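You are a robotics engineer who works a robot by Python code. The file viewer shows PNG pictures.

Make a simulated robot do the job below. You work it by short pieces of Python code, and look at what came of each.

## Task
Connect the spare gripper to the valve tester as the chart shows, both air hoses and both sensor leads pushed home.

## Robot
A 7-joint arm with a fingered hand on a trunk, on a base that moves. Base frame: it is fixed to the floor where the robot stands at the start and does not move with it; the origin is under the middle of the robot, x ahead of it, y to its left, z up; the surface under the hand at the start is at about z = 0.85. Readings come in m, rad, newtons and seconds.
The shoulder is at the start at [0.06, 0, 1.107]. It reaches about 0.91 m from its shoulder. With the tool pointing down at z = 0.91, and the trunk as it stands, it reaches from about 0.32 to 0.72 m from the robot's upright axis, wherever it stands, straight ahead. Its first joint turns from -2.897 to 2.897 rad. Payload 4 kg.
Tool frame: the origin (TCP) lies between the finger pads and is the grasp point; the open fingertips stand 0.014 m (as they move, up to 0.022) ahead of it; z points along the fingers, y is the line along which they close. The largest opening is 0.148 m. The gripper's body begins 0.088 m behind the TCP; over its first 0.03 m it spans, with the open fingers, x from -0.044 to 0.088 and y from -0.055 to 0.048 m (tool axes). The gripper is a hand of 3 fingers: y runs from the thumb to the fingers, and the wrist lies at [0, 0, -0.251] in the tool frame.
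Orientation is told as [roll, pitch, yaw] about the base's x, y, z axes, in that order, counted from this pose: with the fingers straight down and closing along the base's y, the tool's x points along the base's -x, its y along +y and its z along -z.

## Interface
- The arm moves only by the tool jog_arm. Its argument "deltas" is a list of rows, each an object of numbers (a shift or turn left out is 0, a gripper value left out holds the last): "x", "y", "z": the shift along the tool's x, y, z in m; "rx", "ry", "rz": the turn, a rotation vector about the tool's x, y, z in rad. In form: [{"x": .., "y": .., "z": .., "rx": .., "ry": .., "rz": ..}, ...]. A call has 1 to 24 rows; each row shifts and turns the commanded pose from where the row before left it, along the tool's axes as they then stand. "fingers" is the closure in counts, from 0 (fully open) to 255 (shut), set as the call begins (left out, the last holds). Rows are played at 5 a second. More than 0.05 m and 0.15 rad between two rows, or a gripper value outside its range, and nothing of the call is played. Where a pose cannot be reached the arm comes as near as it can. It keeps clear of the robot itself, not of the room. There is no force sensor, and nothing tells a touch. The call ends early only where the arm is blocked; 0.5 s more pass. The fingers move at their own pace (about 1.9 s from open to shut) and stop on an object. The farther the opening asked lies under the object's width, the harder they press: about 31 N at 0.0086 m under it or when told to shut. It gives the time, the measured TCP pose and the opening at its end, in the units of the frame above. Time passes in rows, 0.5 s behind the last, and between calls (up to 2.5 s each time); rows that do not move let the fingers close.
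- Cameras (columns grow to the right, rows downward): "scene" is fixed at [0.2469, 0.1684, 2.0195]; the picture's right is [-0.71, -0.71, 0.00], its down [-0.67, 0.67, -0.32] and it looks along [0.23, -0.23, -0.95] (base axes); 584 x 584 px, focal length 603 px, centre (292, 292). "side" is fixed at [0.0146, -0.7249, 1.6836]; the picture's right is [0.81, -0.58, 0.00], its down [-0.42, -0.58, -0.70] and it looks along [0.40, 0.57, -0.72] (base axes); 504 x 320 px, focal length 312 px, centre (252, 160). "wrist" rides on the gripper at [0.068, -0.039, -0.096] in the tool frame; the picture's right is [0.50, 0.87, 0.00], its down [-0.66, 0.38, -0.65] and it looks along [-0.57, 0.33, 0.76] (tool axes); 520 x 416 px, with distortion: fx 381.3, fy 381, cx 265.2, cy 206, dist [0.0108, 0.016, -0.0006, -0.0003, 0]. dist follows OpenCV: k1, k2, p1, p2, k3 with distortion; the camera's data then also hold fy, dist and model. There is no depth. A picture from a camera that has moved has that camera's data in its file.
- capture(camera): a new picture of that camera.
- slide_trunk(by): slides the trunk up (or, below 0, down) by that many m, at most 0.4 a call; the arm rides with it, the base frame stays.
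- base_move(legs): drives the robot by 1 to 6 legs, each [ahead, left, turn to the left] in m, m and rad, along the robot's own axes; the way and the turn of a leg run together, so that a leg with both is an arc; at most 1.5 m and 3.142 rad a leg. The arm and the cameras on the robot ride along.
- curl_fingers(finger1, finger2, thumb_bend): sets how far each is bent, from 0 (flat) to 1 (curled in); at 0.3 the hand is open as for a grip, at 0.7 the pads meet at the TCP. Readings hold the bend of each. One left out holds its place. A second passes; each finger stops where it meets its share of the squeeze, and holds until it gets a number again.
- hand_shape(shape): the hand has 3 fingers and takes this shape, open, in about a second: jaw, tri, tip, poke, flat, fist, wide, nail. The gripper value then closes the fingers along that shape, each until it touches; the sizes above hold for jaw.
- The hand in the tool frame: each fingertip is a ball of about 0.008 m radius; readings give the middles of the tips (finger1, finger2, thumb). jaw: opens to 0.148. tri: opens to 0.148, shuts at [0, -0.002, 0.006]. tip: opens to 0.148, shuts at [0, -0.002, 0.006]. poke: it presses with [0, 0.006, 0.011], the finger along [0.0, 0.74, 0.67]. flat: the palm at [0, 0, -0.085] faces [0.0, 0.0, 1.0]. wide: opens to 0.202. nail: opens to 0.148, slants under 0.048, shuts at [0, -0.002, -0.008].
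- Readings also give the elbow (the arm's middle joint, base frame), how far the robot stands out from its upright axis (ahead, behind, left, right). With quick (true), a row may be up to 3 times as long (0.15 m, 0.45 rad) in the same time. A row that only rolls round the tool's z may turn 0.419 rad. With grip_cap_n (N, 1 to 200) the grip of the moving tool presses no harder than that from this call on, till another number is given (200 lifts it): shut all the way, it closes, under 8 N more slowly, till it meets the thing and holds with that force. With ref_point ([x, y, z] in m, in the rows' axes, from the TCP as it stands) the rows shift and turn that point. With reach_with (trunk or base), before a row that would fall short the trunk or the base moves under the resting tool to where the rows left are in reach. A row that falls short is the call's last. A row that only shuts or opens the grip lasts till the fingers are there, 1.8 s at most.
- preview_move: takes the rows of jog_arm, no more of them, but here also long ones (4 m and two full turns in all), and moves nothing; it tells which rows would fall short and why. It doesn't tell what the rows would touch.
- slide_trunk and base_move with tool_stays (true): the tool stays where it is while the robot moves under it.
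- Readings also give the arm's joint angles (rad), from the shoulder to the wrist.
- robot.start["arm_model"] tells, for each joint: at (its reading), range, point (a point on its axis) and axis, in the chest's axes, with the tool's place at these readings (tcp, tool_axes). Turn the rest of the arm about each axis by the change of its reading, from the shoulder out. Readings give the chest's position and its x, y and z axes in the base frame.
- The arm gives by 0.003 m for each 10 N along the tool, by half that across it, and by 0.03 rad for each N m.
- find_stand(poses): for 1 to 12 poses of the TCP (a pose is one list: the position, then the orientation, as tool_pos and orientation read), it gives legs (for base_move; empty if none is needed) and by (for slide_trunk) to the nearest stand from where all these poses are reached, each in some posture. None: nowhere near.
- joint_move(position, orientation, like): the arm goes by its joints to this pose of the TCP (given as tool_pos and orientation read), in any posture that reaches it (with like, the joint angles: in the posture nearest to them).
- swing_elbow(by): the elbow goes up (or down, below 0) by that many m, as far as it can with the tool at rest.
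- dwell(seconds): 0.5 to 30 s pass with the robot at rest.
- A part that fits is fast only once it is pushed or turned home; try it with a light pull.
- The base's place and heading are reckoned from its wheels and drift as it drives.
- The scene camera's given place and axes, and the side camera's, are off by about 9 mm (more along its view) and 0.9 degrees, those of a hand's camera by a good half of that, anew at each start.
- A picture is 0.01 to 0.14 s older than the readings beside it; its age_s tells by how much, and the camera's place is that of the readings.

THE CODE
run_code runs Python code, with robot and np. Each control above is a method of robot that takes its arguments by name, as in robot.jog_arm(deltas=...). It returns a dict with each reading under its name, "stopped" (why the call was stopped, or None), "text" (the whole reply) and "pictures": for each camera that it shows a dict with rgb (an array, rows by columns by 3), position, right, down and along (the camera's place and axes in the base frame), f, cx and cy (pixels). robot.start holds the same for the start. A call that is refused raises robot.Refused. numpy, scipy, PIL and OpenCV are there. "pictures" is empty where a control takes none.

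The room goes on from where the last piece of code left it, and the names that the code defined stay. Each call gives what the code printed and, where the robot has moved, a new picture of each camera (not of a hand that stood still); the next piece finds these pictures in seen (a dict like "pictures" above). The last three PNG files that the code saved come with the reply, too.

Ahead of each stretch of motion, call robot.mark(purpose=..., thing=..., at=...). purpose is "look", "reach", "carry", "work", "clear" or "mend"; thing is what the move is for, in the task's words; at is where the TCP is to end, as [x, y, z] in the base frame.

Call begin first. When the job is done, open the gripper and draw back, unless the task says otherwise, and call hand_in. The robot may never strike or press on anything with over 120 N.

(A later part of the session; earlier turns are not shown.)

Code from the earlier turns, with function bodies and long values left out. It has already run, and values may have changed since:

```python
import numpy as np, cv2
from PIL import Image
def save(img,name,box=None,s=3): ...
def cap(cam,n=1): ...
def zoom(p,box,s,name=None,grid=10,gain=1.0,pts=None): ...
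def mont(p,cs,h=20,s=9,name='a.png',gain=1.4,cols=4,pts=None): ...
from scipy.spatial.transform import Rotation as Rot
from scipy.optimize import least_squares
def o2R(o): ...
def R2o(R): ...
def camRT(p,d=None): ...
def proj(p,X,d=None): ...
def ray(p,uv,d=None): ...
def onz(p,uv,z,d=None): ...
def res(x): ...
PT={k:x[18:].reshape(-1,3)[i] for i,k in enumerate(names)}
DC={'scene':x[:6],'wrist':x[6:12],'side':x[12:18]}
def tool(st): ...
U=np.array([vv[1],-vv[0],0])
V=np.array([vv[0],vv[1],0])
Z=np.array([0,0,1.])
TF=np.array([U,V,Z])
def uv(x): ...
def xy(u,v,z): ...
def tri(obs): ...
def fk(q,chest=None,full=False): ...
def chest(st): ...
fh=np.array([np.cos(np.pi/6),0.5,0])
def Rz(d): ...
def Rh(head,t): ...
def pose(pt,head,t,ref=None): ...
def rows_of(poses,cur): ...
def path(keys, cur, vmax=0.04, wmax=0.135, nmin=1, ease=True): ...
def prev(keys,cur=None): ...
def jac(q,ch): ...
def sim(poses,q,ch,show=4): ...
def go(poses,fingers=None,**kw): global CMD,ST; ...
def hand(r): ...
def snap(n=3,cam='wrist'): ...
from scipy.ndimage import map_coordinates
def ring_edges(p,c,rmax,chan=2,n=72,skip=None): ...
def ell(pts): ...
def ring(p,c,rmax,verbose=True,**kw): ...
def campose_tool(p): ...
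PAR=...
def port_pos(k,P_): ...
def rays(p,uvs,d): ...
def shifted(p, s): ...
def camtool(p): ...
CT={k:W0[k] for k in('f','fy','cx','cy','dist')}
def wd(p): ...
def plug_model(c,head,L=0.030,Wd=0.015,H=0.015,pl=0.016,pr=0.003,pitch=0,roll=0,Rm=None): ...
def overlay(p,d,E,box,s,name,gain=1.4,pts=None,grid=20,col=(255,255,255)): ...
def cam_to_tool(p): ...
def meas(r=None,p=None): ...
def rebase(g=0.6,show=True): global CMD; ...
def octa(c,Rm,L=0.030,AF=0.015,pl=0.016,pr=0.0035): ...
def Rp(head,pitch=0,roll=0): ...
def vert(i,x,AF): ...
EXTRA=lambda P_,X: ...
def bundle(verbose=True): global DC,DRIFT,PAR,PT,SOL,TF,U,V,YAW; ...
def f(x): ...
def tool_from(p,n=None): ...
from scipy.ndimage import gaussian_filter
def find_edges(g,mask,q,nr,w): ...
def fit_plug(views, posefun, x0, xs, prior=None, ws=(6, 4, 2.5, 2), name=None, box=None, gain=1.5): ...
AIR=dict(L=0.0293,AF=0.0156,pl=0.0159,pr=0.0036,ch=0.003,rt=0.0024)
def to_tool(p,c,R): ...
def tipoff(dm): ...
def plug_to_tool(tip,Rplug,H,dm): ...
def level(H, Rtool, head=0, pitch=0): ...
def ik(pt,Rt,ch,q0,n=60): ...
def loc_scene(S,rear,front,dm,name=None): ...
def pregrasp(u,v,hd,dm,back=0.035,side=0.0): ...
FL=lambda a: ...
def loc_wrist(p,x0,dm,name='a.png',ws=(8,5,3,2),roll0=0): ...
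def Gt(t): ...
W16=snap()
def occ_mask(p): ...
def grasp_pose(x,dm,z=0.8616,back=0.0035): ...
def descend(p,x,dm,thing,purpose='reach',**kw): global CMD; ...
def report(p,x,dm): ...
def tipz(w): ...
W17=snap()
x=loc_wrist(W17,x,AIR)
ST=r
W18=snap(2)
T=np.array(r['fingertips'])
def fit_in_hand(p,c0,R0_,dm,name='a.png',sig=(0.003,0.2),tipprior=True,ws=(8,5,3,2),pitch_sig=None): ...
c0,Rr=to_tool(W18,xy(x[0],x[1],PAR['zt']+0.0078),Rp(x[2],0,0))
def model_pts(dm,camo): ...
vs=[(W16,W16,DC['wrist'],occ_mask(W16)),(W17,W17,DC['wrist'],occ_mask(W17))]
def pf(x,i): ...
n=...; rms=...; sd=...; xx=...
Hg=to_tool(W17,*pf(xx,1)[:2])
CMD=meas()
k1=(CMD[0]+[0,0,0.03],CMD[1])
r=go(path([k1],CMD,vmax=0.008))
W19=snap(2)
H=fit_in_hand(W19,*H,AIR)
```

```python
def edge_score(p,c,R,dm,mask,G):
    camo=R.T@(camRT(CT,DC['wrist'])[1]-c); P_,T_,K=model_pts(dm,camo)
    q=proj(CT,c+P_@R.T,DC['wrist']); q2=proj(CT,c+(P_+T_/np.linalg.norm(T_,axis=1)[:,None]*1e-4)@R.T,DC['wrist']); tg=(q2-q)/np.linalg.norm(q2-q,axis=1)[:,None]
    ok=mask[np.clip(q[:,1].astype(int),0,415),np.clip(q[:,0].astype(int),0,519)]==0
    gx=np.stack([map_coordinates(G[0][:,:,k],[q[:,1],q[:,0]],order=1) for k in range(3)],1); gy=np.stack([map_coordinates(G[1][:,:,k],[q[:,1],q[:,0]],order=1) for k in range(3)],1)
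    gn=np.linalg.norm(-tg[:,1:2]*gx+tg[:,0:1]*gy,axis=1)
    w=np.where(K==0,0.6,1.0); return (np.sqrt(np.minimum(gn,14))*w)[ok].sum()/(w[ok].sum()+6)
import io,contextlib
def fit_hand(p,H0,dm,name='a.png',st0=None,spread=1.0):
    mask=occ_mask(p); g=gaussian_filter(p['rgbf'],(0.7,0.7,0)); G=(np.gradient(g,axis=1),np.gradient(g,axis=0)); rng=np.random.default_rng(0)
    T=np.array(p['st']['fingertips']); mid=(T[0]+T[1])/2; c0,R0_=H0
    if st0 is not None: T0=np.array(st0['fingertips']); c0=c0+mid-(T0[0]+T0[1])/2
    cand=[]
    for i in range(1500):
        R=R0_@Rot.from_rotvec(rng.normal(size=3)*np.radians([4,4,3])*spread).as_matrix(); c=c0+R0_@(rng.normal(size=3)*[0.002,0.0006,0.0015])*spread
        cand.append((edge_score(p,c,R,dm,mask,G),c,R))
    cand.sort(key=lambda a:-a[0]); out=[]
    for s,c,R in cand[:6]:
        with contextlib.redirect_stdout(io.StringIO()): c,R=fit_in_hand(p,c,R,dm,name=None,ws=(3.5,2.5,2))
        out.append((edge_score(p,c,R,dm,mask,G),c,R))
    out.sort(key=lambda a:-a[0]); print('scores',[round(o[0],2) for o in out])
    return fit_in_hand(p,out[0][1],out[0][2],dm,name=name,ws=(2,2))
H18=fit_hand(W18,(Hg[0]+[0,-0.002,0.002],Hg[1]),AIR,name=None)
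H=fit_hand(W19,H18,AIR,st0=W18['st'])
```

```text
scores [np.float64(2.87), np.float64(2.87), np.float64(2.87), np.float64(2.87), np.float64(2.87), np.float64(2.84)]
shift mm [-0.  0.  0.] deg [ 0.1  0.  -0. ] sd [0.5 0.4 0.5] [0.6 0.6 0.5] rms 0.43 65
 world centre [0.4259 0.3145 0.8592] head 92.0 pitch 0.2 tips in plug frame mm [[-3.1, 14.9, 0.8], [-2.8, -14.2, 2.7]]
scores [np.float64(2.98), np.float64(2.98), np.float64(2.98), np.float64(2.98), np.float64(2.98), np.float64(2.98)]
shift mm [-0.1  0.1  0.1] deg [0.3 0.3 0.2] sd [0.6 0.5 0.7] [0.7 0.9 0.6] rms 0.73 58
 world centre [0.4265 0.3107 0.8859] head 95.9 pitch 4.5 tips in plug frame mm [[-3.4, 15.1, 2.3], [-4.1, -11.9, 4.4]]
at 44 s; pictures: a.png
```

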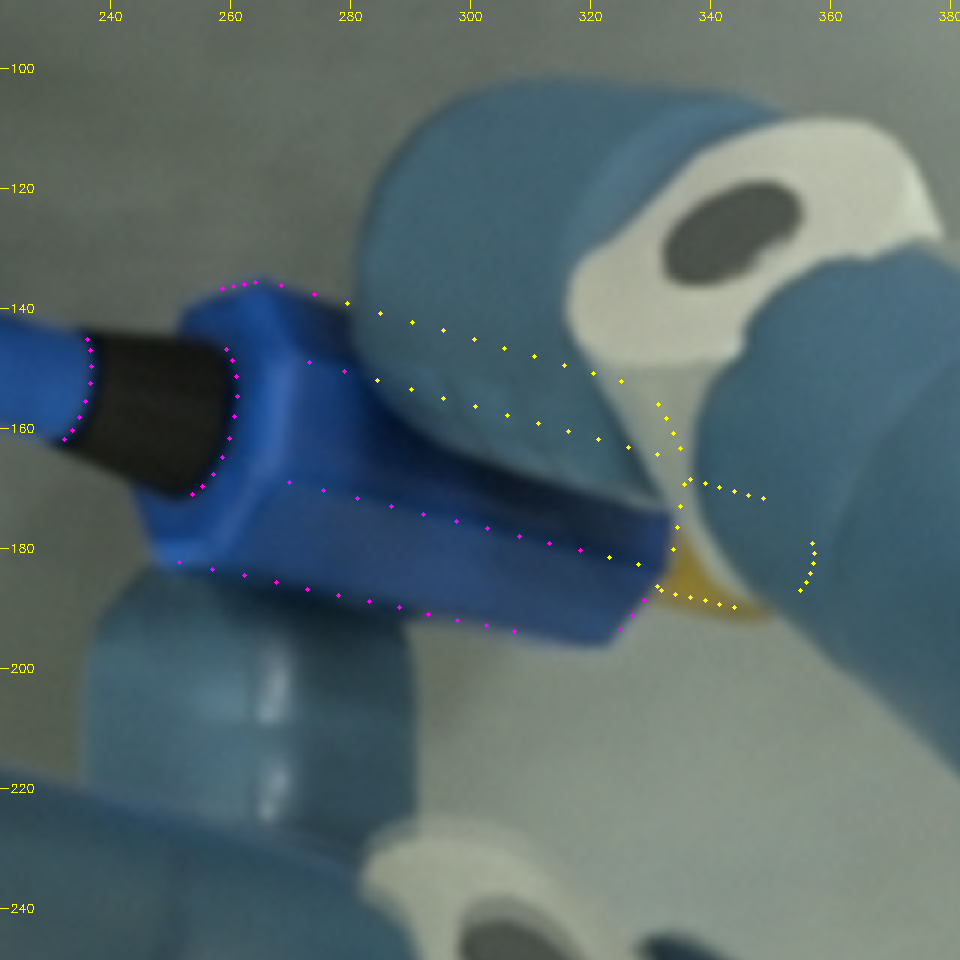

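```python
def occ_mask(p):
    m=np.zeros((416,520),np.uint8); Rc,t=camRT(CT,DC['wrist']); T=np.array(p['st']['fingertips'])
    def chain(pts,rads):
        for a,b,ra,rb in zip(pts[:-1],pts[1:],rads[:-1],rads[1:]):
            for s in np.linspace(0,1,10):
                c=a+(b-a)*s; q=proj(CT,c,DC['wrist']); cv2.circle(m,(int(q[0]),int(q[1])),int(381*(ra+(rb-ra)*s)/((c-t)@Rc[:,2])),1,-1)
    a=T[0]+0.0018*fh; chain([a,a+[0,0,-0.021]+0.011*fh,a+[0,0,-0.049]+0.026*fh,fh*0.043+[0,0,-0.085]],[0.0108,0.0092,0.0098,0.011])
    chain([T[2],np.array([0,0.003,-0.034]),np.array([0,-0.024,-0.043])],[0.0118]*3)
    return m
W19=snap(2); H=fit_hand(W19,H,AIR)
Rpl=level(H,CMD[1],0)
for gap,dv,dz in ((0.015,0,0),(0.015,0.008,-0.008),(0.015,0.010,-0.012),(0.015,0,-0.018),(0.015,0.02,0),(0.008,0,-0.015),(0.02,0,0.06),(0.02,-0.02,0.04)):
    pt,Rt=plug_to_tool(PT['A']-gap*U+dv*V+dz*Z,Rpl,H,AIR); print(gap,dv,dz,proj(CT,Rt.T@(PT['A']-pt),DC['wrist']),proj(CT,Rt.T@(PT['B']-pt),DC['wrist']))
b=zoom(W19,(200,60,480,340),3.5,None,20,1.3); m=cv2.resize(occ_mask(W19)[60:340,200:480],None,fx=3.5,fy=3.5,interpolation=0); b[m>0,0]=160; Image.fromarray(b).save('c.png')
```

```text
scores [np.float64(3.04), np.float64(3.04), np.float64(3.04), np.float64(3.04), np.float64(3.03), np.float64(3.03)]
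shift mm [ 0. -0. -0.] deg [-0.  0.  0.] sd [0.5 0.5 0.6] [0.6 0.8 0.6] rms 0.90 66
 world centre [0.4271 0.3112 0.8854] head 95.0 pitch 5.2 tips in plug frame mm [[-4.0, 15.6, 3.1], [-4.2, -11.5, 4.6]]
0.015 0 0 [378.5291 191.4442] [303.7826 270.0942]
0.015 0.008 -0.008 [374.1137 218.4334] [299.9853 292.4998]
0.015 0.01 -0.012 [375.0295 228.95  ] [300.1905 301.6967]
0.015 0 -0.018 [398.3734 224.7203] [315.0652 302.189 ]
0.015 0.02 0 [349.3004 222.1791] [283.7615 291.1879]
0.008 0 -0.015 [382.213  215.9879] [301.2782 295.7774]
0.02 0 0.06 [336.7851 111.6675] [281.2945 188.1215]
0.02 -0.02 0.04 [377.8422 101.4545] [309.0227 188.6691]
at 44 s; pictures: a.png, c.png
```

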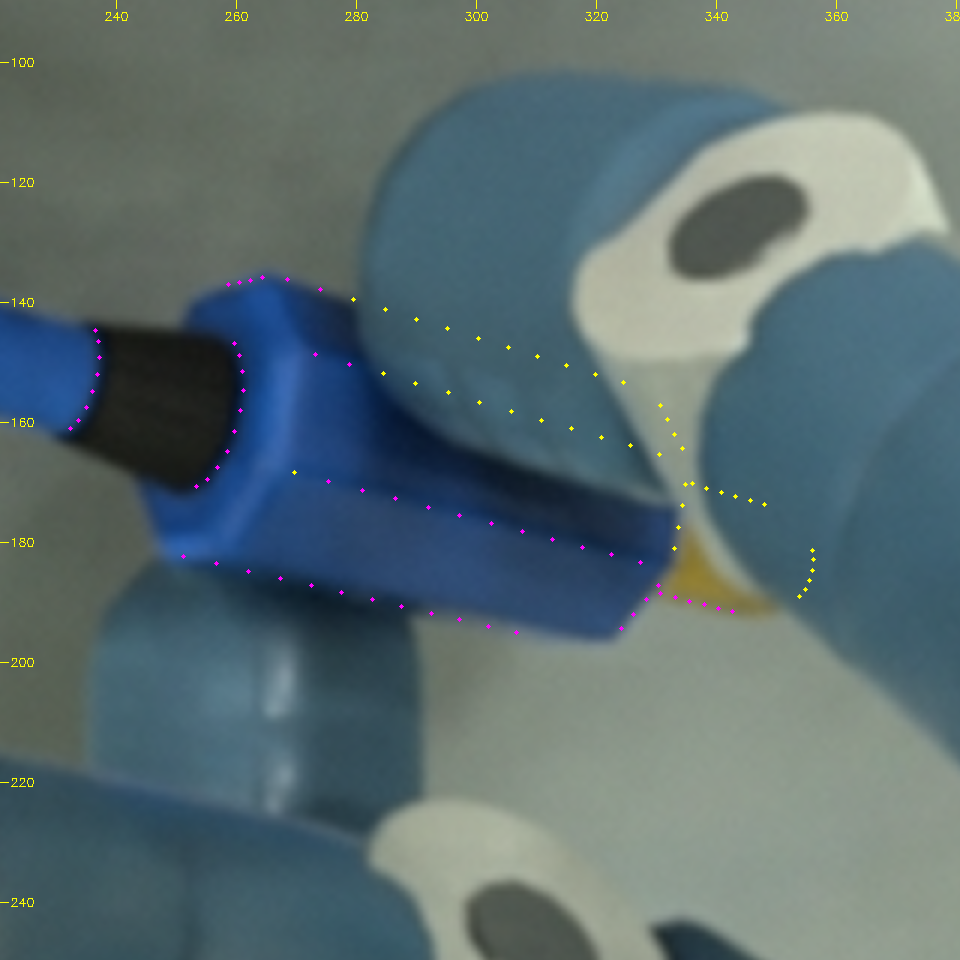

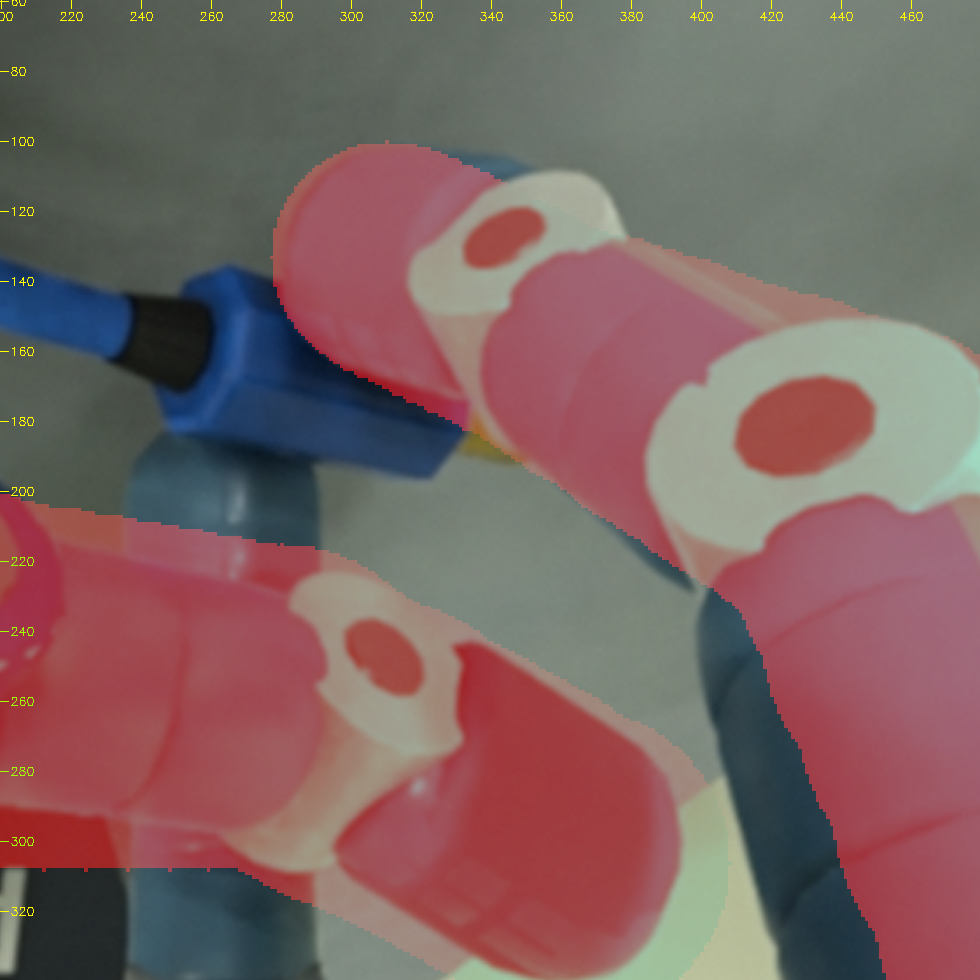

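```python
def fit_in_hand(p,c0,R0_,dm,name='a.png',sig=(0.003,0.2),tipprior=True,ws=(8,5,3,2),pitch_sig=None):
    T=np.array(p['st']['fingertips']); mid=(T[0]+T[1])/2
    def pf(x,i): return c0+R0_@x[:3],R0_@Rot.from_rotvec(x[3:]).as_matrix(),dm
    def pri(x):
        c,R,_=pf(x,0); r=list(x[:3]/sig[0]/3)+list(x[3:]/sig[1])
        if tipprior: r+=[(c+R[:,0]*((mid-c)@R[:,0])-mid)[0]/0.0008]*16
        return r
    x,sd,rms,n=fit_plug([(p,CT,DC['wrist'],occ_mask(p))],pf,np.zeros(6),[1e-3]*3+[.03]*3,prior=pri,ws=ws,name=name)
    c,R,_=pf(x,0); pt,Rt=tool_from(p); Rw=TF@Rt@R
    print('rms %.2f'%rms,n,'world centre',uv(pt+Rt@c),'head %.1f pitch %.1f'%(np.degrees(np.arctan2(Rw[1,0],Rw[0,0])),np.degrees(np.arcsin(Rw[2,0]))),'tips in plug frame mm',np.round((T[:2]-c)@R*1e3,1).tolist(),'pin tip in tool mm',np.round((c+R[:,0]*tipoff(dm))*1e3,1))
    return c,R
H=fit_hand(W19,H,AIR,name=None)
def view_pose(k,H,dm,Rtool,gap=0.012):
    return plug_to_tool(PT[k]-gap*U+0.012*V-0.006*Z,level(H,Rtool,0),H,dm)
CMD=meas(); vp=view_pose('A',H,AIR,CMD[1])
k2=plug_to_tool(xy(0.505,0.358,0.899),level(H,CMD[1],25),H,AIR)
pp=path([k2,vp],CMD,vmax=0.02,wmax=0.12); print(len(pp))
q=sim(pp,ST['joint angles'],chest(ST),5); tx=prev(pp); print(tx)
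if tx.startswith('every'):
    robot.mark(purpose='carry',thing='blue air hose plug to tester port A',at=FL(vp[0]))
    r=go(pp); hand(r); W20=snap(2); H=fit_hand(W20,H,AIR,st0=W19['st'])
```

```text
scores [np.float64(2.97), np.float64(2.97), np.float64(2.97), np.float64(2.97), np.float64(2.97), np.float64(2.93)]
rms 0.75 81 world centre [0.4256 0.3088 0.8875] head 93.6 pitch 2.9 tips in plug frame mm [[-2.4, 13.9, 0.6], [-2.0, -13.2, 2.2]] pin tip in tool mm [ 0.2 36.4 20.8]
14
0 [-0.35  0.18 -0.23  1.67  0.4   1.16 -1.24] d 0.497 elbow [0.14 0.07 1.18] err 0.0000
5 [-0.53  0.16 -0.27  1.66  0.18  1.02 -0.38] d 0.501 elbow [0.12 0.08 1.18] err 0.0000
10 [-0.66  0.33 -0.36  1.44 -0.01  1.11  0.41] d 0.545 elbow [0.14 0.13 1.17] err 0.0000
13 [-0.68  0.47 -0.42  1.24 -0.01  1.21  0.66] d 0.579 elbow [0.17 0.16 1.14] err 0.0000
every row is in reach
fingertips at the last pose, as now bent (base frame): [[0.608, 0.183, 0.9], [0.599, 0.157, 0.901], [0.61, 0.168, 0.953]]
t 47.5 stopped None tcp [0.5072 0.356  0.9051] err mm [-1.2  0.9 -2.6] rot [ 0.0004  0.0008 -0.0011] q [-0.698, 0.471, -0.45, 1.244, 0.009, 1.213, 0.658]
width 0.0405 bend [0.65, 0.64, 0.99] tips [[0.0143, 0.0028, 0.0105], [-0.0135, 0.0071, 0.0087], [0.0004, 0.0288, -0.038]]
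scores [np.float64(2.97), np.float64(2.96), np.float64(2.96), np.float64(2.94), np.float64(2.75), np.float64(2.72)]
rms 0.58 68 world centre [0.5172 0.3573 0.8996] head 13.6 pitch 10.4 tips in plug frame mm [[-1.1, 14.1, -0.9], [-4.0, -13.9, 1.3]] pin tip in tool mm [ 8.4 36.8 14. ]
at 48 s; pictures: scene, wrist, side, a.png
```

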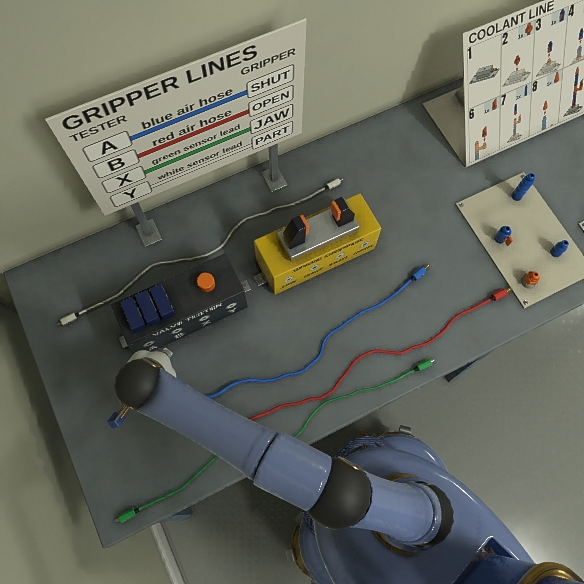

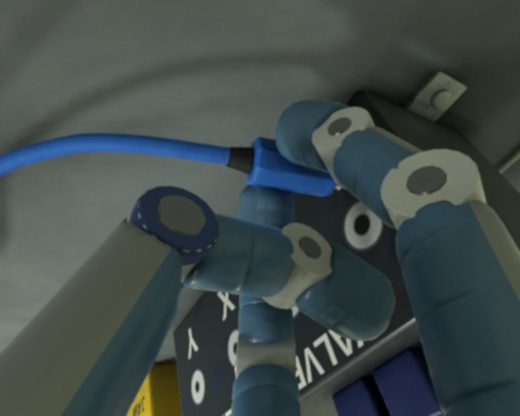

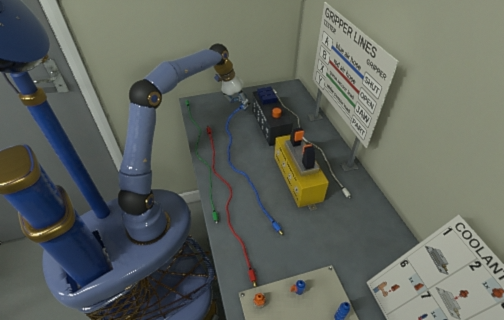

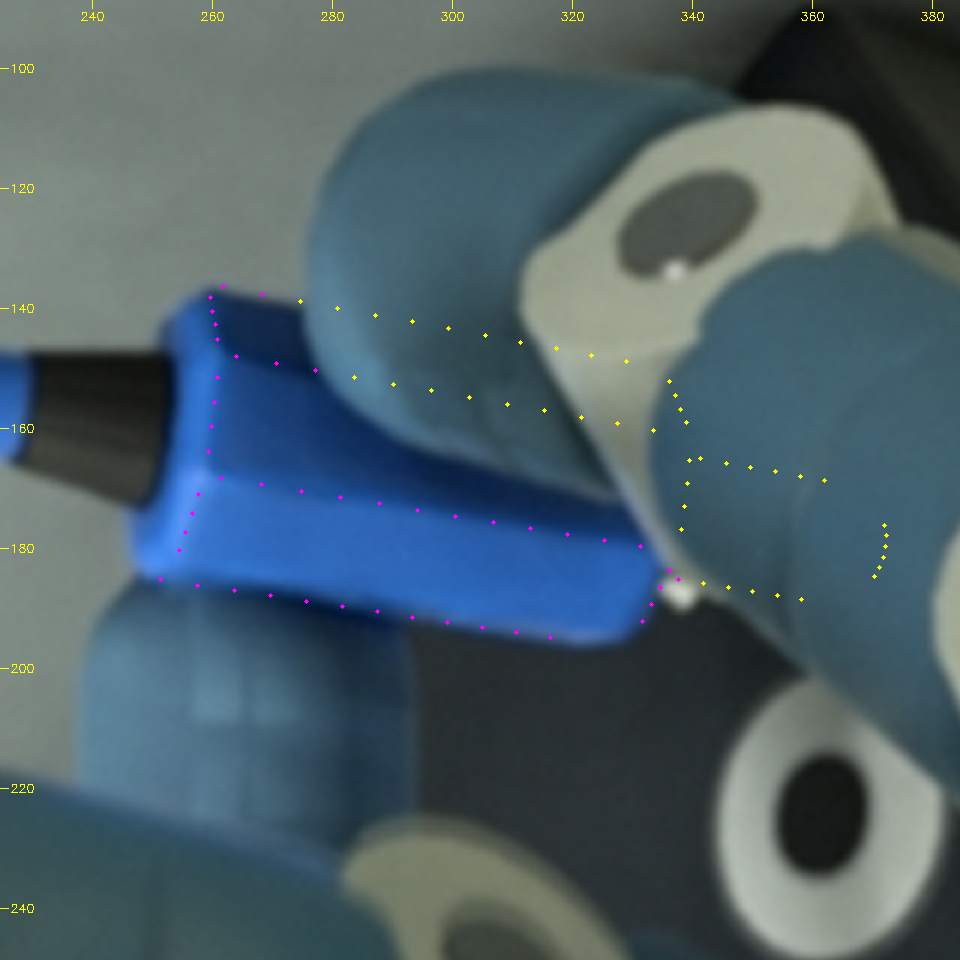

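```python
def model_pts(dm,camo):
    L,AF,pl,pr,ch=dm['L'],dm['AF'],dm['pl'],dm['pr'],dm['ch']; P_=[];T_=[];K=[]
    bl,br,cr,rc,b0=dm['bl'],dm['br'],dm['cr'],dm['rc'],dm['b0']
    vis=[]
    for i in range(8):
        a=(i+1)*np.pi/4; n=np.array([0,np.cos(a),np.sin(a)]); d=camo-n*AF/2; vis.append(d@n/np.linalg.norm(d))
    def add(p,t,k): P_.append(p);T_.append(t);K.append(k)
    rv=(-L/2-camo[0])/np.linalg.norm(camo); c=camo[1:]; ang=np.arctan2(c[1],c[0]); ex=np.array([1.,0,0])
    for i in range(8):
        if max(vis[i],vis[i-1])>0.0 and not (0<min(vis[i],vis[i-1])<0.15):
            a,b=vert(i,-L/2,AF),vert(i,L/2,AF)
            for s in np.linspace(.12,.92,12): add(a+(b-a)*s,b-a,0)
        if vis[i]>0.2:
            a,b=vert(i,L/2,AF),vert(i+1,L/2,AF)
            for s in np.linspace(.2,.8,4): add(a+(b-a)*s,b-a,1)
            a,b=vert(i,-L/2+rc,AF),vert(i+1,-L/2+rc,AF)
            for s in np.linspace(.2,.8,3): add(a+(b-a)*s,b-a,2)
        if rv>0.05 and -0.75<vis[i]<-0.05:
            a,b=vert(i,-L/2-b0,dm['AFr']),vert(i+1,-L/2-b0,dm['AFr'])
            for s in np.linspace(.15,.85,4):
                q=a+(b-a)*s
                if abs(-np.sin(ang)*q[1]+np.cos(ang)*q[2])>br+0.0005: add(q,b-a,7)
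    hid=max(0,(L/2-camo[0])/np.linalg.norm(c))*AF/2*0.9
    for sg in(1,-1):
        a=ang+sg*np.arccos(pr/np.linalg.norm(c))
        for x in np.linspace(min(L/2+hid+0.001,L/2+pl-ch-0.001),L/2+pl-ch-0.0005,6): add(np.array([x,pr*np.cos(a),pr*np.sin(a)]),ex,3)
    rt=dm['rt']; side=ang if camo[0]<L/2+pl else ang+np.pi
    for a in side+np.linspace(-.7,.7,6): add(np.array([L/2+pl,rt*np.cos(a),rt*np.sin(a)]),np.array([0,-np.sin(a),np.cos(a)]),4)
    if rv>0.02:
        for a in ang+np.linspace(-1.2,1.2,10): add(np.array([-L/2-b0,br*np.cos(a),br*np.sin(a)]),np.array([0,-np.sin(a),np.cos(a)]),5)
        for a in ang+np.linspace(-1.1,1.1,8): add(np.array([-L/2-bl,cr*np.cos(a),cr*np.sin(a)]),np.array([0,-np.sin(a),np.cos(a)]),6)
        for sg in(1,-1):
            a=ang+sg*(np.pi/2-0.04+min(0.5,(br-dm['b2'])/bl*rv/np.sqrt(1-rv*rv))*-1); e=np.array([0,np.cos(a),np.sin(a)]); A_=-ex*(L/2+b0)+e*br; B_=-ex*(L/2+bl)+e*dm['b2']
            for s in np.linspace(.35,.85,4): add(A_+(B_-A_)*s,B_-A_,8)
    return np.array(P_),np.array(T_),np.array(K)
AIR.update(AFr=0.014,b2=0.0032,rc=0.0012,b0=-0.0005)
W20=snap(1)
keys=['bl','br','cr','rc','b0','AFr','b2']
H20=H
def pf(x,i):
    dm=dict(AIR,**dict(zip(keys,x[7:14])))
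    if i<2: return xy(x[0]+i*x[3],x[1]+i*x[4],PAR['zt']+0.0078+i*x[6]),Rp(x[2],0,x[5]),dm
    return H20[0]+H20[1]@x[14:17],H20[1]@Rot.from_rotvec(x[17:20]).as_matrix(),dm
vs=[(W16,W16,DC['wrist'],occ_mask(W16)),(W17,W17,DC['wrist'],occ_mask(W17)),(W20,CT,DC['wrist'],occ_mask(W20))]
x0=np.r_[0.4254,0.3132,92.9,0,-0.0006,0,0.0009,[AIR[k] for k in keys],np.zeros(6)]
xx,sd,rms,n=fit_plug(vs,pf,x0,[1e-3,1e-3,1,1e-3,1e-3,1]+[1e-3]*11+[.03]*3,prior=lambda x:[x[6]/0.001]+list((x[7:14]-x0[7:14])/0.001)+[x[15]/0.0008]*16,name='a.png',ws=(3,2.5,2,2),box=70); print(xx[:7],dict(zip(keys,np.round(xx[7:14],5))),xx[14:17],np.degrees(xx[17:]),np.degrees(sd[17:]),rms,n)
AIR.update(dict(zip(keys,xx[7:14])))
H=fit_hand(W20,pf(xx,2)[:2],AIR,name='b.png',spread=0.5)
```

```text
[ 0.4253  0.313  92.921  -0.0004 -0.0009 -0.0953  0.0012] {'bl': np.float64(0.00699), 'br': np.float64(0.00453), 'cr': np.float64(0.00295), 'rc': np.float64(0.0002), 'b0': np.float64(-0.00086), 'AFr': np.float64(0.01367), 'b2': np.float64(0.00323)} [ 0.0008 -0.0001  0.0001] [-0.2247 -8.1543  1.5637] [0.5515 0.7666 0.5602] 0.6111832954054298 312
scores [np.float64(3.37), np.float64(3.37), np.float64(3.37), np.float64(3.37), np.float64(3.37), np.float64(3.37)]
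rms 0.53 98 world centre [0.5178 0.3575 0.9001] head 16.0 pitch 18.6 tips in plug frame mm [[-1.6, 14.1, -0.9], [-5.0, -13.8, 1.6]] pin tip in tool mm [ 9.4 37.6  9.3]
at 50 s; pictures: a.png, b.png
```

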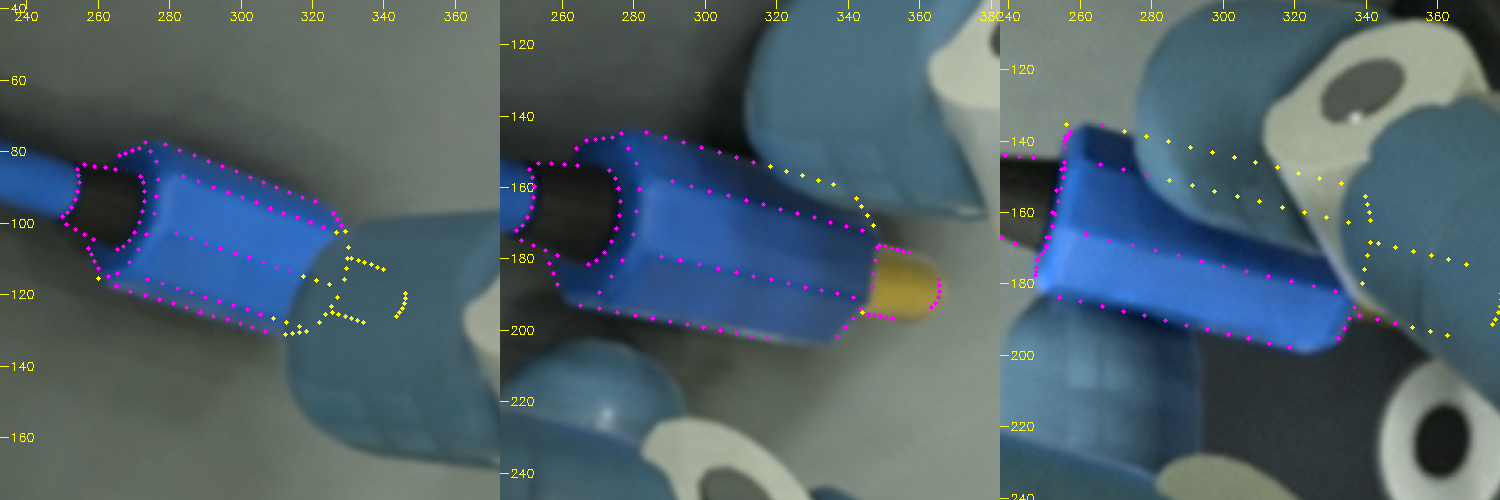

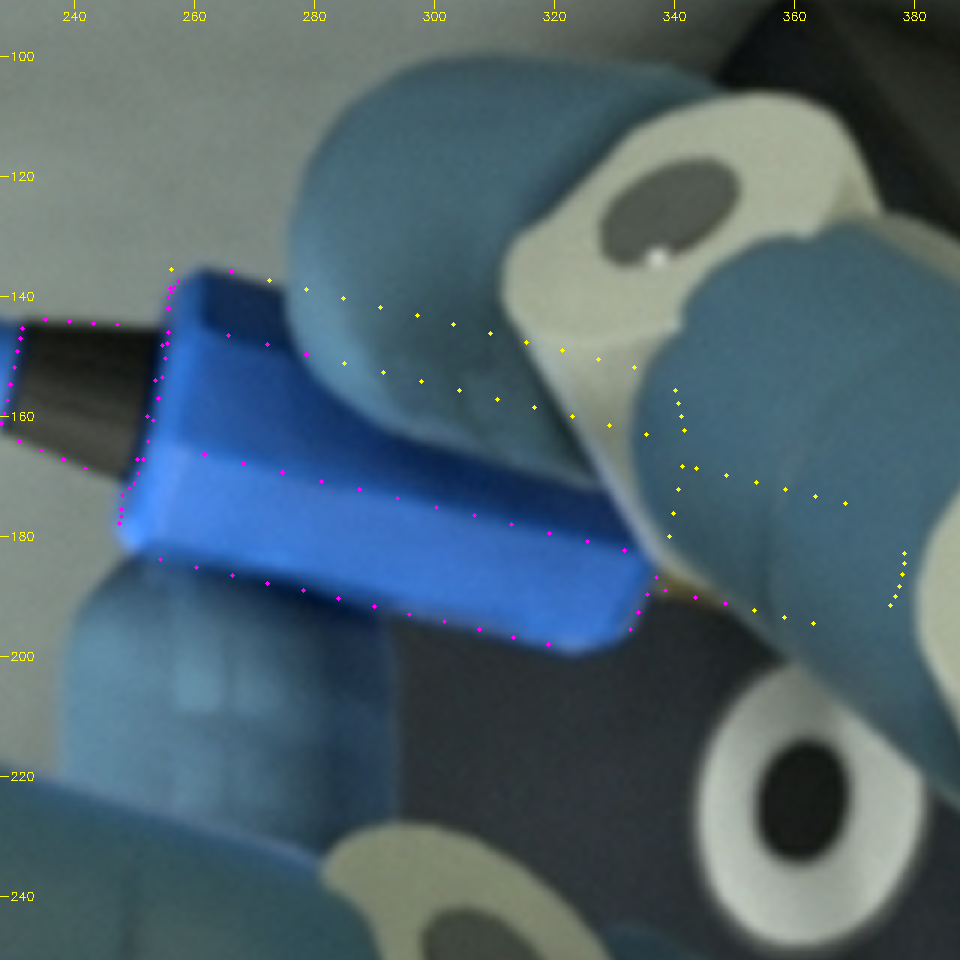

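```python
import time
def est(st,p):
    a,Ra=tool_from(p); b,Rb=tool(st); c,Rc=fk(st['joint angles'],chest(st))
    return (a+b+c)/3,Rot.from_matrix([Ra,Rb,Rc]).mean().as_matrix()
def snap1():
    r=robot.capture(camera='wrist'); p=dict(r['pictures']['wrist']); p['rgbf']=p['rgb'].astype(np.float32); p['st']=ST; p['wall']=time.time(); p['r']=r; return p
def rotH(H,dpitch,dyaw=0,T=None):
    T=np.array((T or ST)['fingertips']); m=(T[0]+T[1])/2; up=np.cross(H[1][:,0],[1.,0,0]); up/=np.linalg.norm(up)
    Q=Rot.from_rotvec(up*np.radians(dyaw)).as_matrix()@Rot.from_rotvec(np.array([-1.,0,0])*np.radians(dpitch)).as_matrix()
    return m+Q@(H[0]-m),Q@H[1]
print(H[1][:,0],rotH(H,7)[1][:,0])
Wa=snap1(); print(Wa['r'].keys())
t0=time.time(); Ha=fit_in_hand(Wa,*rotH(H,6),AIR,name=None,ws=(5,3,2)); print('quick',time.time()-t0)
Wb=snap1(); Hb=fit_in_hand(Wb,*Ha,AIR,name='a.png',ws=(5,3,2)); print(Wb['wall']-Wa['wall'])
import os; print(os.cpu_count())
```

```text
[ 0.2708  0.9624 -0.0194] [ 0.2708  0.9529 -0.1365]
dict_keys(['stopped', 'text', 'taken', 'pictures'])
rms 0.66 98 world centre [0.518  0.3576 0.9002] head 15.5 pitch 20.7 tips in plug frame mm [[-2.0, 14.1, -0.8], [-5.0, -13.8, 1.7]] pin tip in tool mm [ 9.2 37.8  8.2]
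quick 0.22127032279968262
rms 0.63 99 world centre [0.518  0.3576 0.9002] head 15.5 pitch 20.8 tips in plug frame mm [[-2.0, 14.1, -0.8], [-5.0, -13.8, 1.7]] pin tip in tool mm [ 9.1 37.8  8.2]
2.713425636291504
2
at 53 s; pictures: a.png
```

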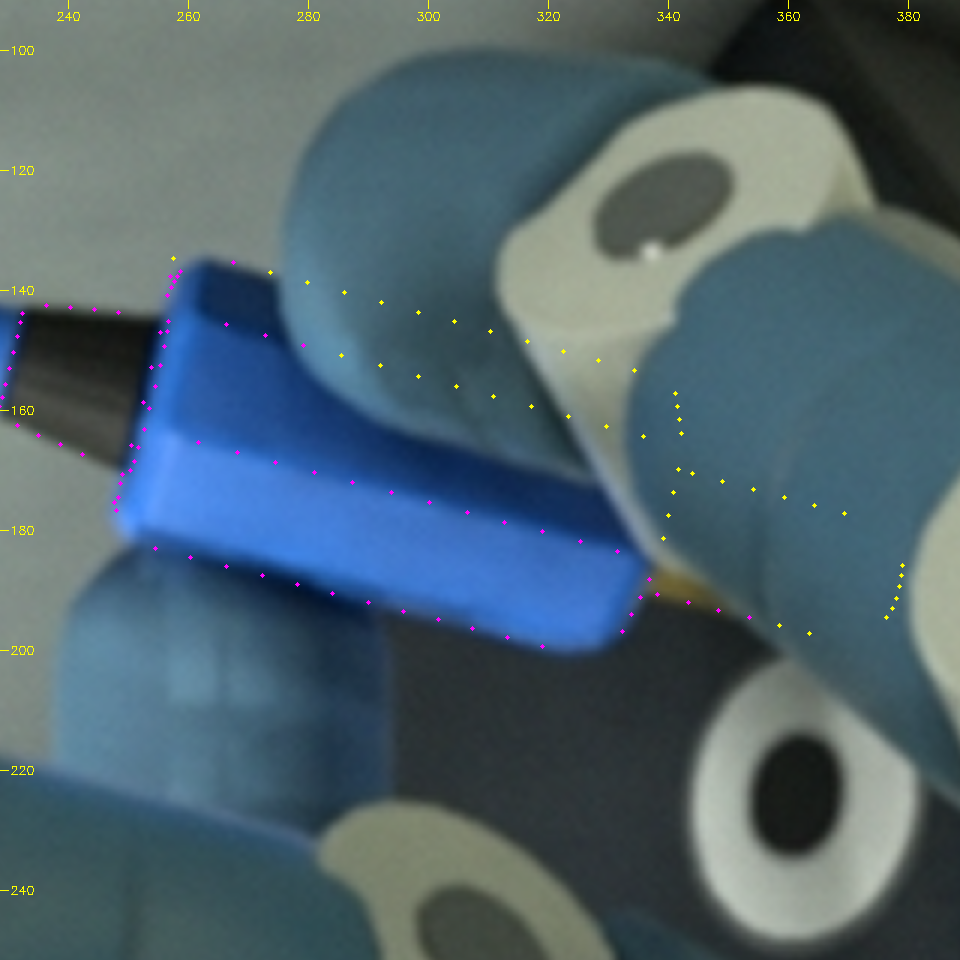

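```python
def posed(p,st=None):
    # picture with its pose replaced by the averaged reading
    pt,Rt=est(st or p['st'],p); Rct,tt=camRT(CT); Rc=Rt@Rct; q=dict(p); q.update(position=pt+Rt@tt,right=Rc[:,0],down=Rc[:,1],along=Rc[:,2]); return q
def port_fit(p,k,Ri,guess=None,name=None,usig=0.0007,ws=(6,3,2),mask=None):
    q=posed(p); d=DC['wrist']; c0=PT[k] if guess is None else guess; x=np.zeros(3); an=np.linspace(0,2*np.pi,48,endpoint=False)
    circ=np.outer(np.cos(an),V)+np.outer(np.sin(an),Z); tan=-np.outer(np.sin(an),V)+np.outer(np.cos(an),Z)
    mask=cv2.dilate(occ_mask(p),np.ones((5,5),np.uint8)) if mask is None else mask
    # coarse search on the ring's brightness against hole and face
    g=gaussian_filter(p['rgbf'][:,:,2],0.8); best=None
    def smp(c,rad):
        w=proj(q,c+circ*rad,d); ok=mask[np.clip(w[:,1].astype(int),0,415),np.clip(w[:,0].astype(int),0,519)]==0
        return map_coordinates(g,[w[:,1],w[:,0]],order=1,mode='nearest')[ok]
    for dv in np.arange(-7,7.1,1)*1e-3:
        for dz in np.arange(-7,7.1,1)*1e-3:
            c=c0+dv*V+dz*Z; a,b,e=smp(c,0.007),smp(c,Ri*0.55),smp(c,0.012)
            if min(len(a),len(b),len(e))<8: continue
            s=2*a.mean()-b.mean()-e.mean()-a.std()
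            if best is None or s>best[0]: best=(s,dv,dz)
    x[1:]=best[1:]
    for w in ws[1:]+(ws[-1],):
        c=c0+TF.T@x; P_=np.vstack([circ*0.0099,circ*Ri]); T_=np.vstack([tan,tan]); qq=proj(q,c+P_,d); tg=proj(q,c+P_+T_*1e-4,d)-qq; tg/=np.linalg.norm(tg,axis=1)[:,None]; nr=np.c_[-tg[:,1],tg[:,0]]
        E,ok,wt=find_edges(p['rgbf'],mask,qq,nr,w)
        f=lambda x:np.r_[(((proj(q,c0+TF.T@x+P_,d)-E)*nr).sum(1)*wt/0.7)[ok],[x[0]/usig/2]*16]
        s=least_squares(f,x,x_scale=1e-3,loss='soft_l1'); x=s.x
    c=c0+TF.T@x; print('port',k,uv(c),'shift mm',np.round(x*1e3,1),'rms %.2f'%np.sqrt(np.mean(s.fun**2)),ok.sum())
    if name:
        m=proj(q,c,d); zoom(p,(int(m[0])-45,int(m[1])-45,int(m[0])+45,int(m[1])+45),8,name,20,1.2,pts=proj(q,c+P_,d)[ok])
    return c
pA=port_fit(Wb,'A',0.0041,name='b.png')
H=Hb
def mid_of(st): T=np.array(st['fingertips']); return (T[0]+T[1])/2
def stage_pose(port,H,dm,st,head,t,pitch,gap):
    m=mid_of(st); mp=H[1].T@(m-H[0]); Rq=Rp(0,pitch); pinch=port-gap*U-Rq[:,0]*(tipoff(dm)-mp[0])
    return pose(pinch,head,t,ref=m)
CMD=est(ST,Wb); Rw=TF@CMD[1]; print('hand head',np.degrees(np.arctan2(Rw[1,1],Rw[0,1])),'tilt',np.degrees(np.arcsin(Rw[2,1])))
sp=stage_pose(pA,H,AIR,ST,-19,38,21,0.006); pp=path([sp],CMD,vmax=0.01,wmax=0.09); print(len(pp),uv(sp[0]),uv(CMD[0])); print(prev(pp))
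```

```text
port A [0.5613 0.3433 0.9057] shift mm [-0.2  0.5  0.4] rms 0.43 88
hand head -0.7556387906220552 tilt 18.13938148643692
7 [0.5141 0.3461 0.898 ] [0.5073 0.3563 0.9062]
every row is in reach
fingertips at the last pose, as now bent (base frame): [[0.614, 0.167, 0.894], [0.599, 0.143, 0.897], [0.598, 0.162, 0.947]]
at 56 s; pictures: scene, wrist, side, b.png
```

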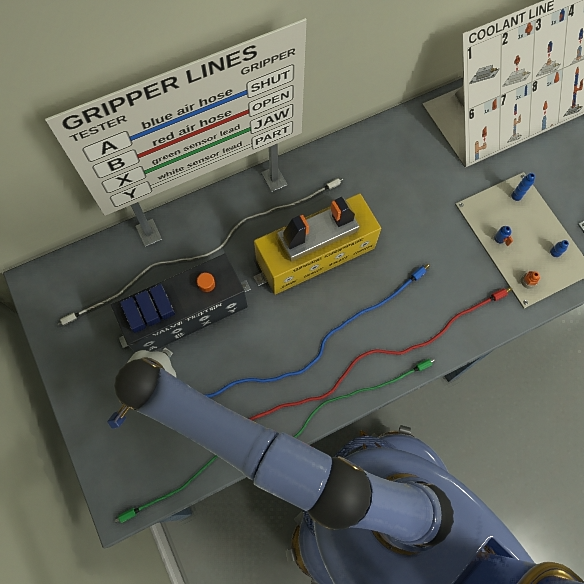

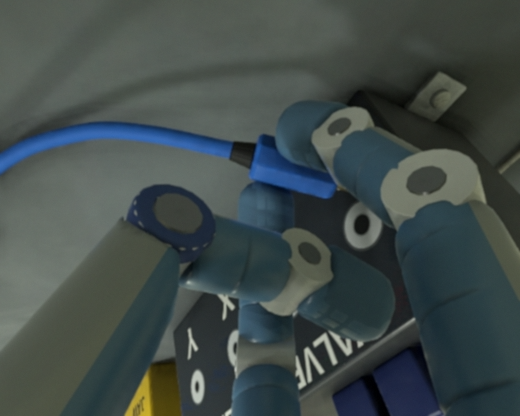

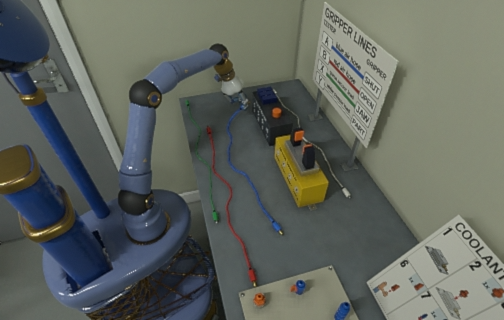

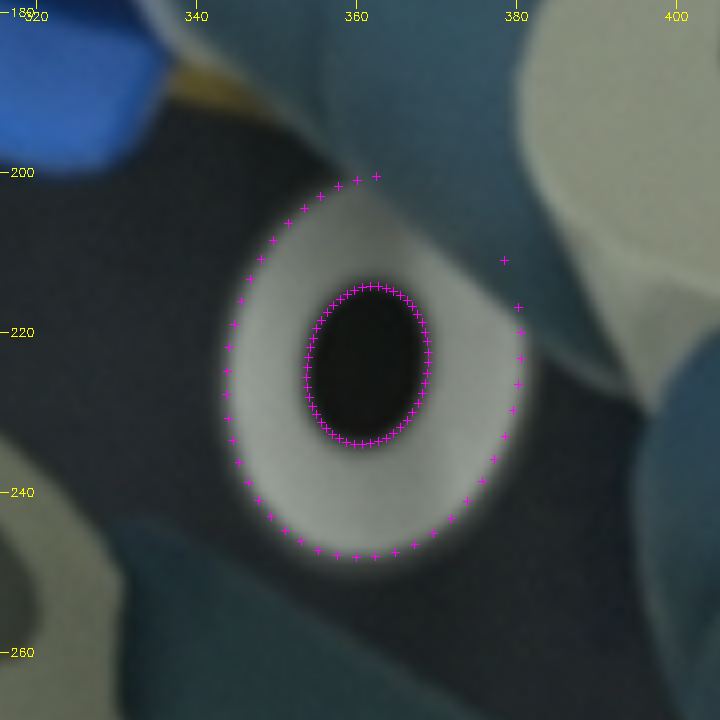

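```python
def status(p,H,dm,port):
    pt,Rt=est(p['st'],p); tip=pt+Rt@(H[0]+H[1][:,0]*tipoff(dm)); f=TF@Rt@H[1][:,0]; Rw=TF@Rt
    print('tip - port mm (u,v,z)',np.round(uv(tip-port)*1e3,1),'plug head %.1f pitch %.1f'%(np.degrees(np.arctan2(f[1],f[0])),np.degrees(np.arcsin(f[2]))),'hand head %.1f tilt %.1f'%(np.degrees(np.arctan2(Rw[1,1],Rw[0,1])),np.degrees(np.arcsin(Rw[2,1]))))
    return tip
robot.mark(purpose='carry',thing='blue air hose plug to tester port A',at=FL(sp[0]))
r=go(pp); hand(r)
Wa=snap1(); Ha=fit_hand(Wa,rotH(H,-5),AIR,name='a.png',spread=1.5); status(Wa,Ha,AIR,pA)
Wb=snap1(); Hb=fit_hand(Wb,rotH(Ha,-8),AIR,name='b.png',spread=1.5); status(Wb,Hb,AIR,pA)
```

```text
t 57.8 stopped None tcp [0.5126 0.3463 0.8994] err mm [-1.5  0.2  1.4] rot [ 0.0036  0.0011 -0.0007] q [-1.014, 0.475, -0.665, 1.445, -0.349, 1.018, 1.255]
width 0.0416 bend [0.67, 0.65, 1.0] tips [[0.0111, 0.0012, 0.0091], [-0.0137, 0.0072, 0.0088], [0.0004, 0.0288, -0.038]]
scores [np.float64(3.2), np.float64(3.18), np.float64(3.17), np.float64(3.16), np.float64(3.08), np.float64(2.82)]
rms 0.65 78 world centre [0.5273 0.3427 0.8914] head 10.4 pitch 25.3 tips in plug frame mm [[-0.8, 13.4, 3.4], [-6.6, -10.7, 9.5]] pin tip in tool mm [13.9 33.4 20.5]
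tip - port mm (u,v,z) [-6.6  3.8 -1.5] plug head 10.4 pitch 25.3 hand head -19.2 tilt 37.9
scores [np.float64(3.2), np.float64(3.2), np.float64(3.2), np.float64(3.2), np.float64(3.19), np.float64(3.18)]
rms 0.67 79 world centre [0.5273 0.3427 0.8914] head 10.3 pitch 25.4 tips in plug frame mm [[-0.8, 13.4, 3.5], [-6.6, -10.8, 9.3]] pin tip in tool mm [13.8 33.4 20.5]
tip - port mm (u,v,z) [-6.7  3.8 -1.4] plug head 10.3 pitch 25.4 hand head -19.2 tilt 37.9
at 58 s; pictures: scene, wrist, side, a.png, b.png
```

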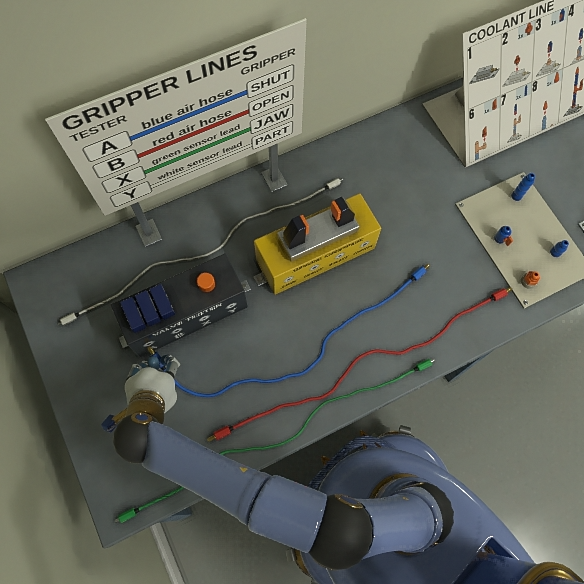

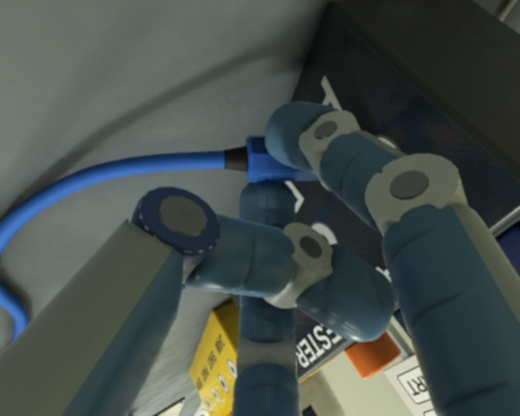

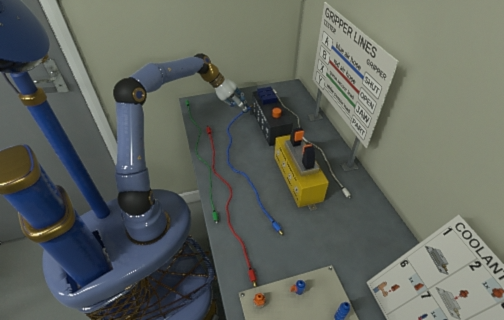

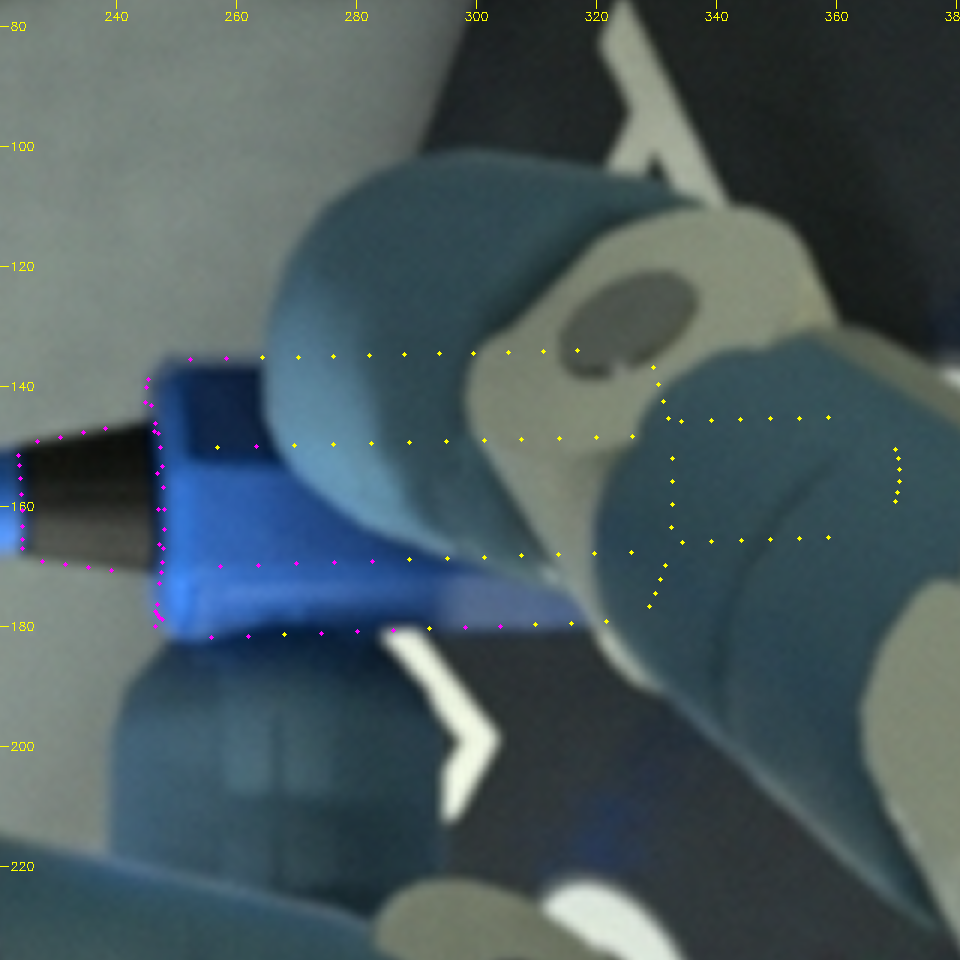

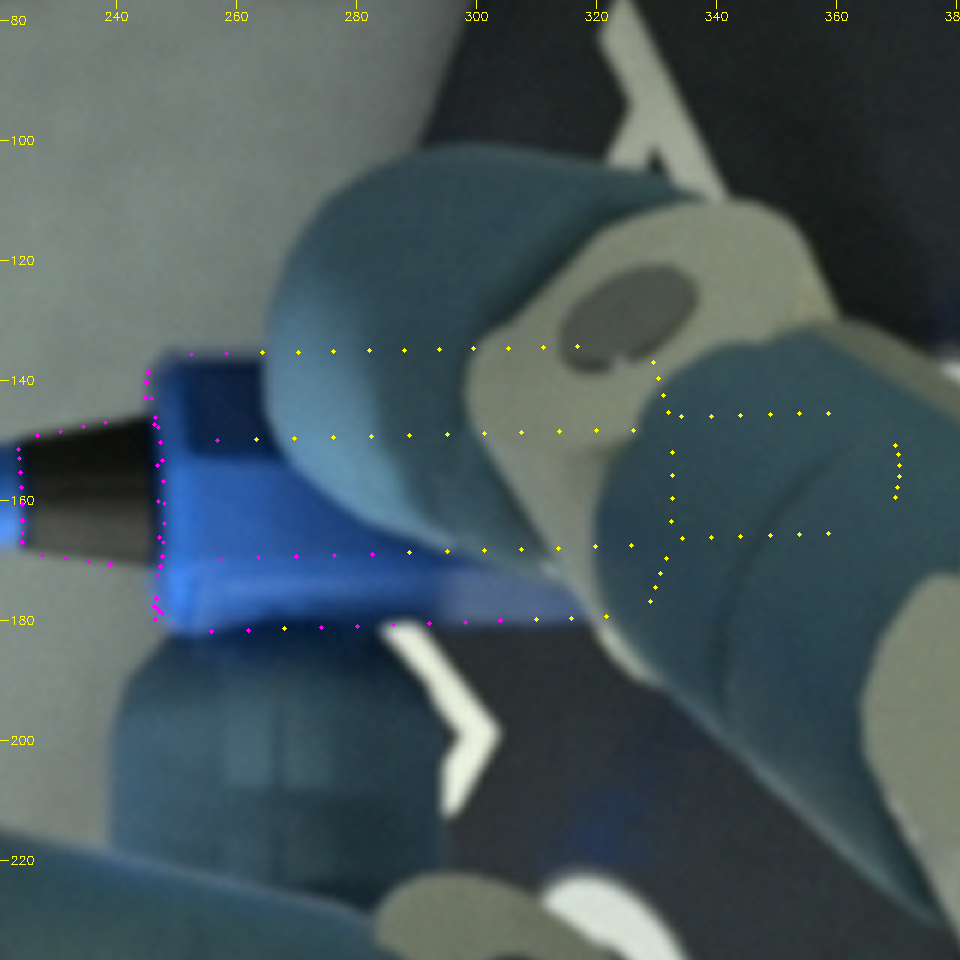

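```python
S4=cap('scene',3); D4=cap('side',3)
pt,Rt=est(ST,Wb); E=octa(pt+Rt@Hb[0],Rt@Hb[1],AIR['L'],AIR['AF'],AIR['pl'],AIR['pr'])
T=np.array(ST['fingertips'])
a=zoom(S4,(130,330,190,390),14,None,10,2.0); b=overlay(S4,DC['scene'],E,(130,330,190,390),14,None,2.0,pts=proj(S4,np.vstack([pA,pt+T@Rt.T]),DC['scene']),grid=10)
Image.fromarray(np.hstack([a,b])).save('a.png')
a=zoom(D4,(215,80,275,140),14,None,10,1.6); b=overlay(D4,DC['side'],E,(215,80,275,140),14,None,1.6,pts=proj(D4,np.vstack([pA,pt+T@Rt.T]),DC['side']),grid=10)
Image.fromarray(np.hstack([a,b])).save('b.png')
zoom(Wb,(200,70,440,260),5,'c.png',20,1.6,pts=proj(posed(Wb),np.array([pA,PT['B']]),DC['wrist']))
```

```text
at 58 s; pictures: a.png, b.png, c.png
```

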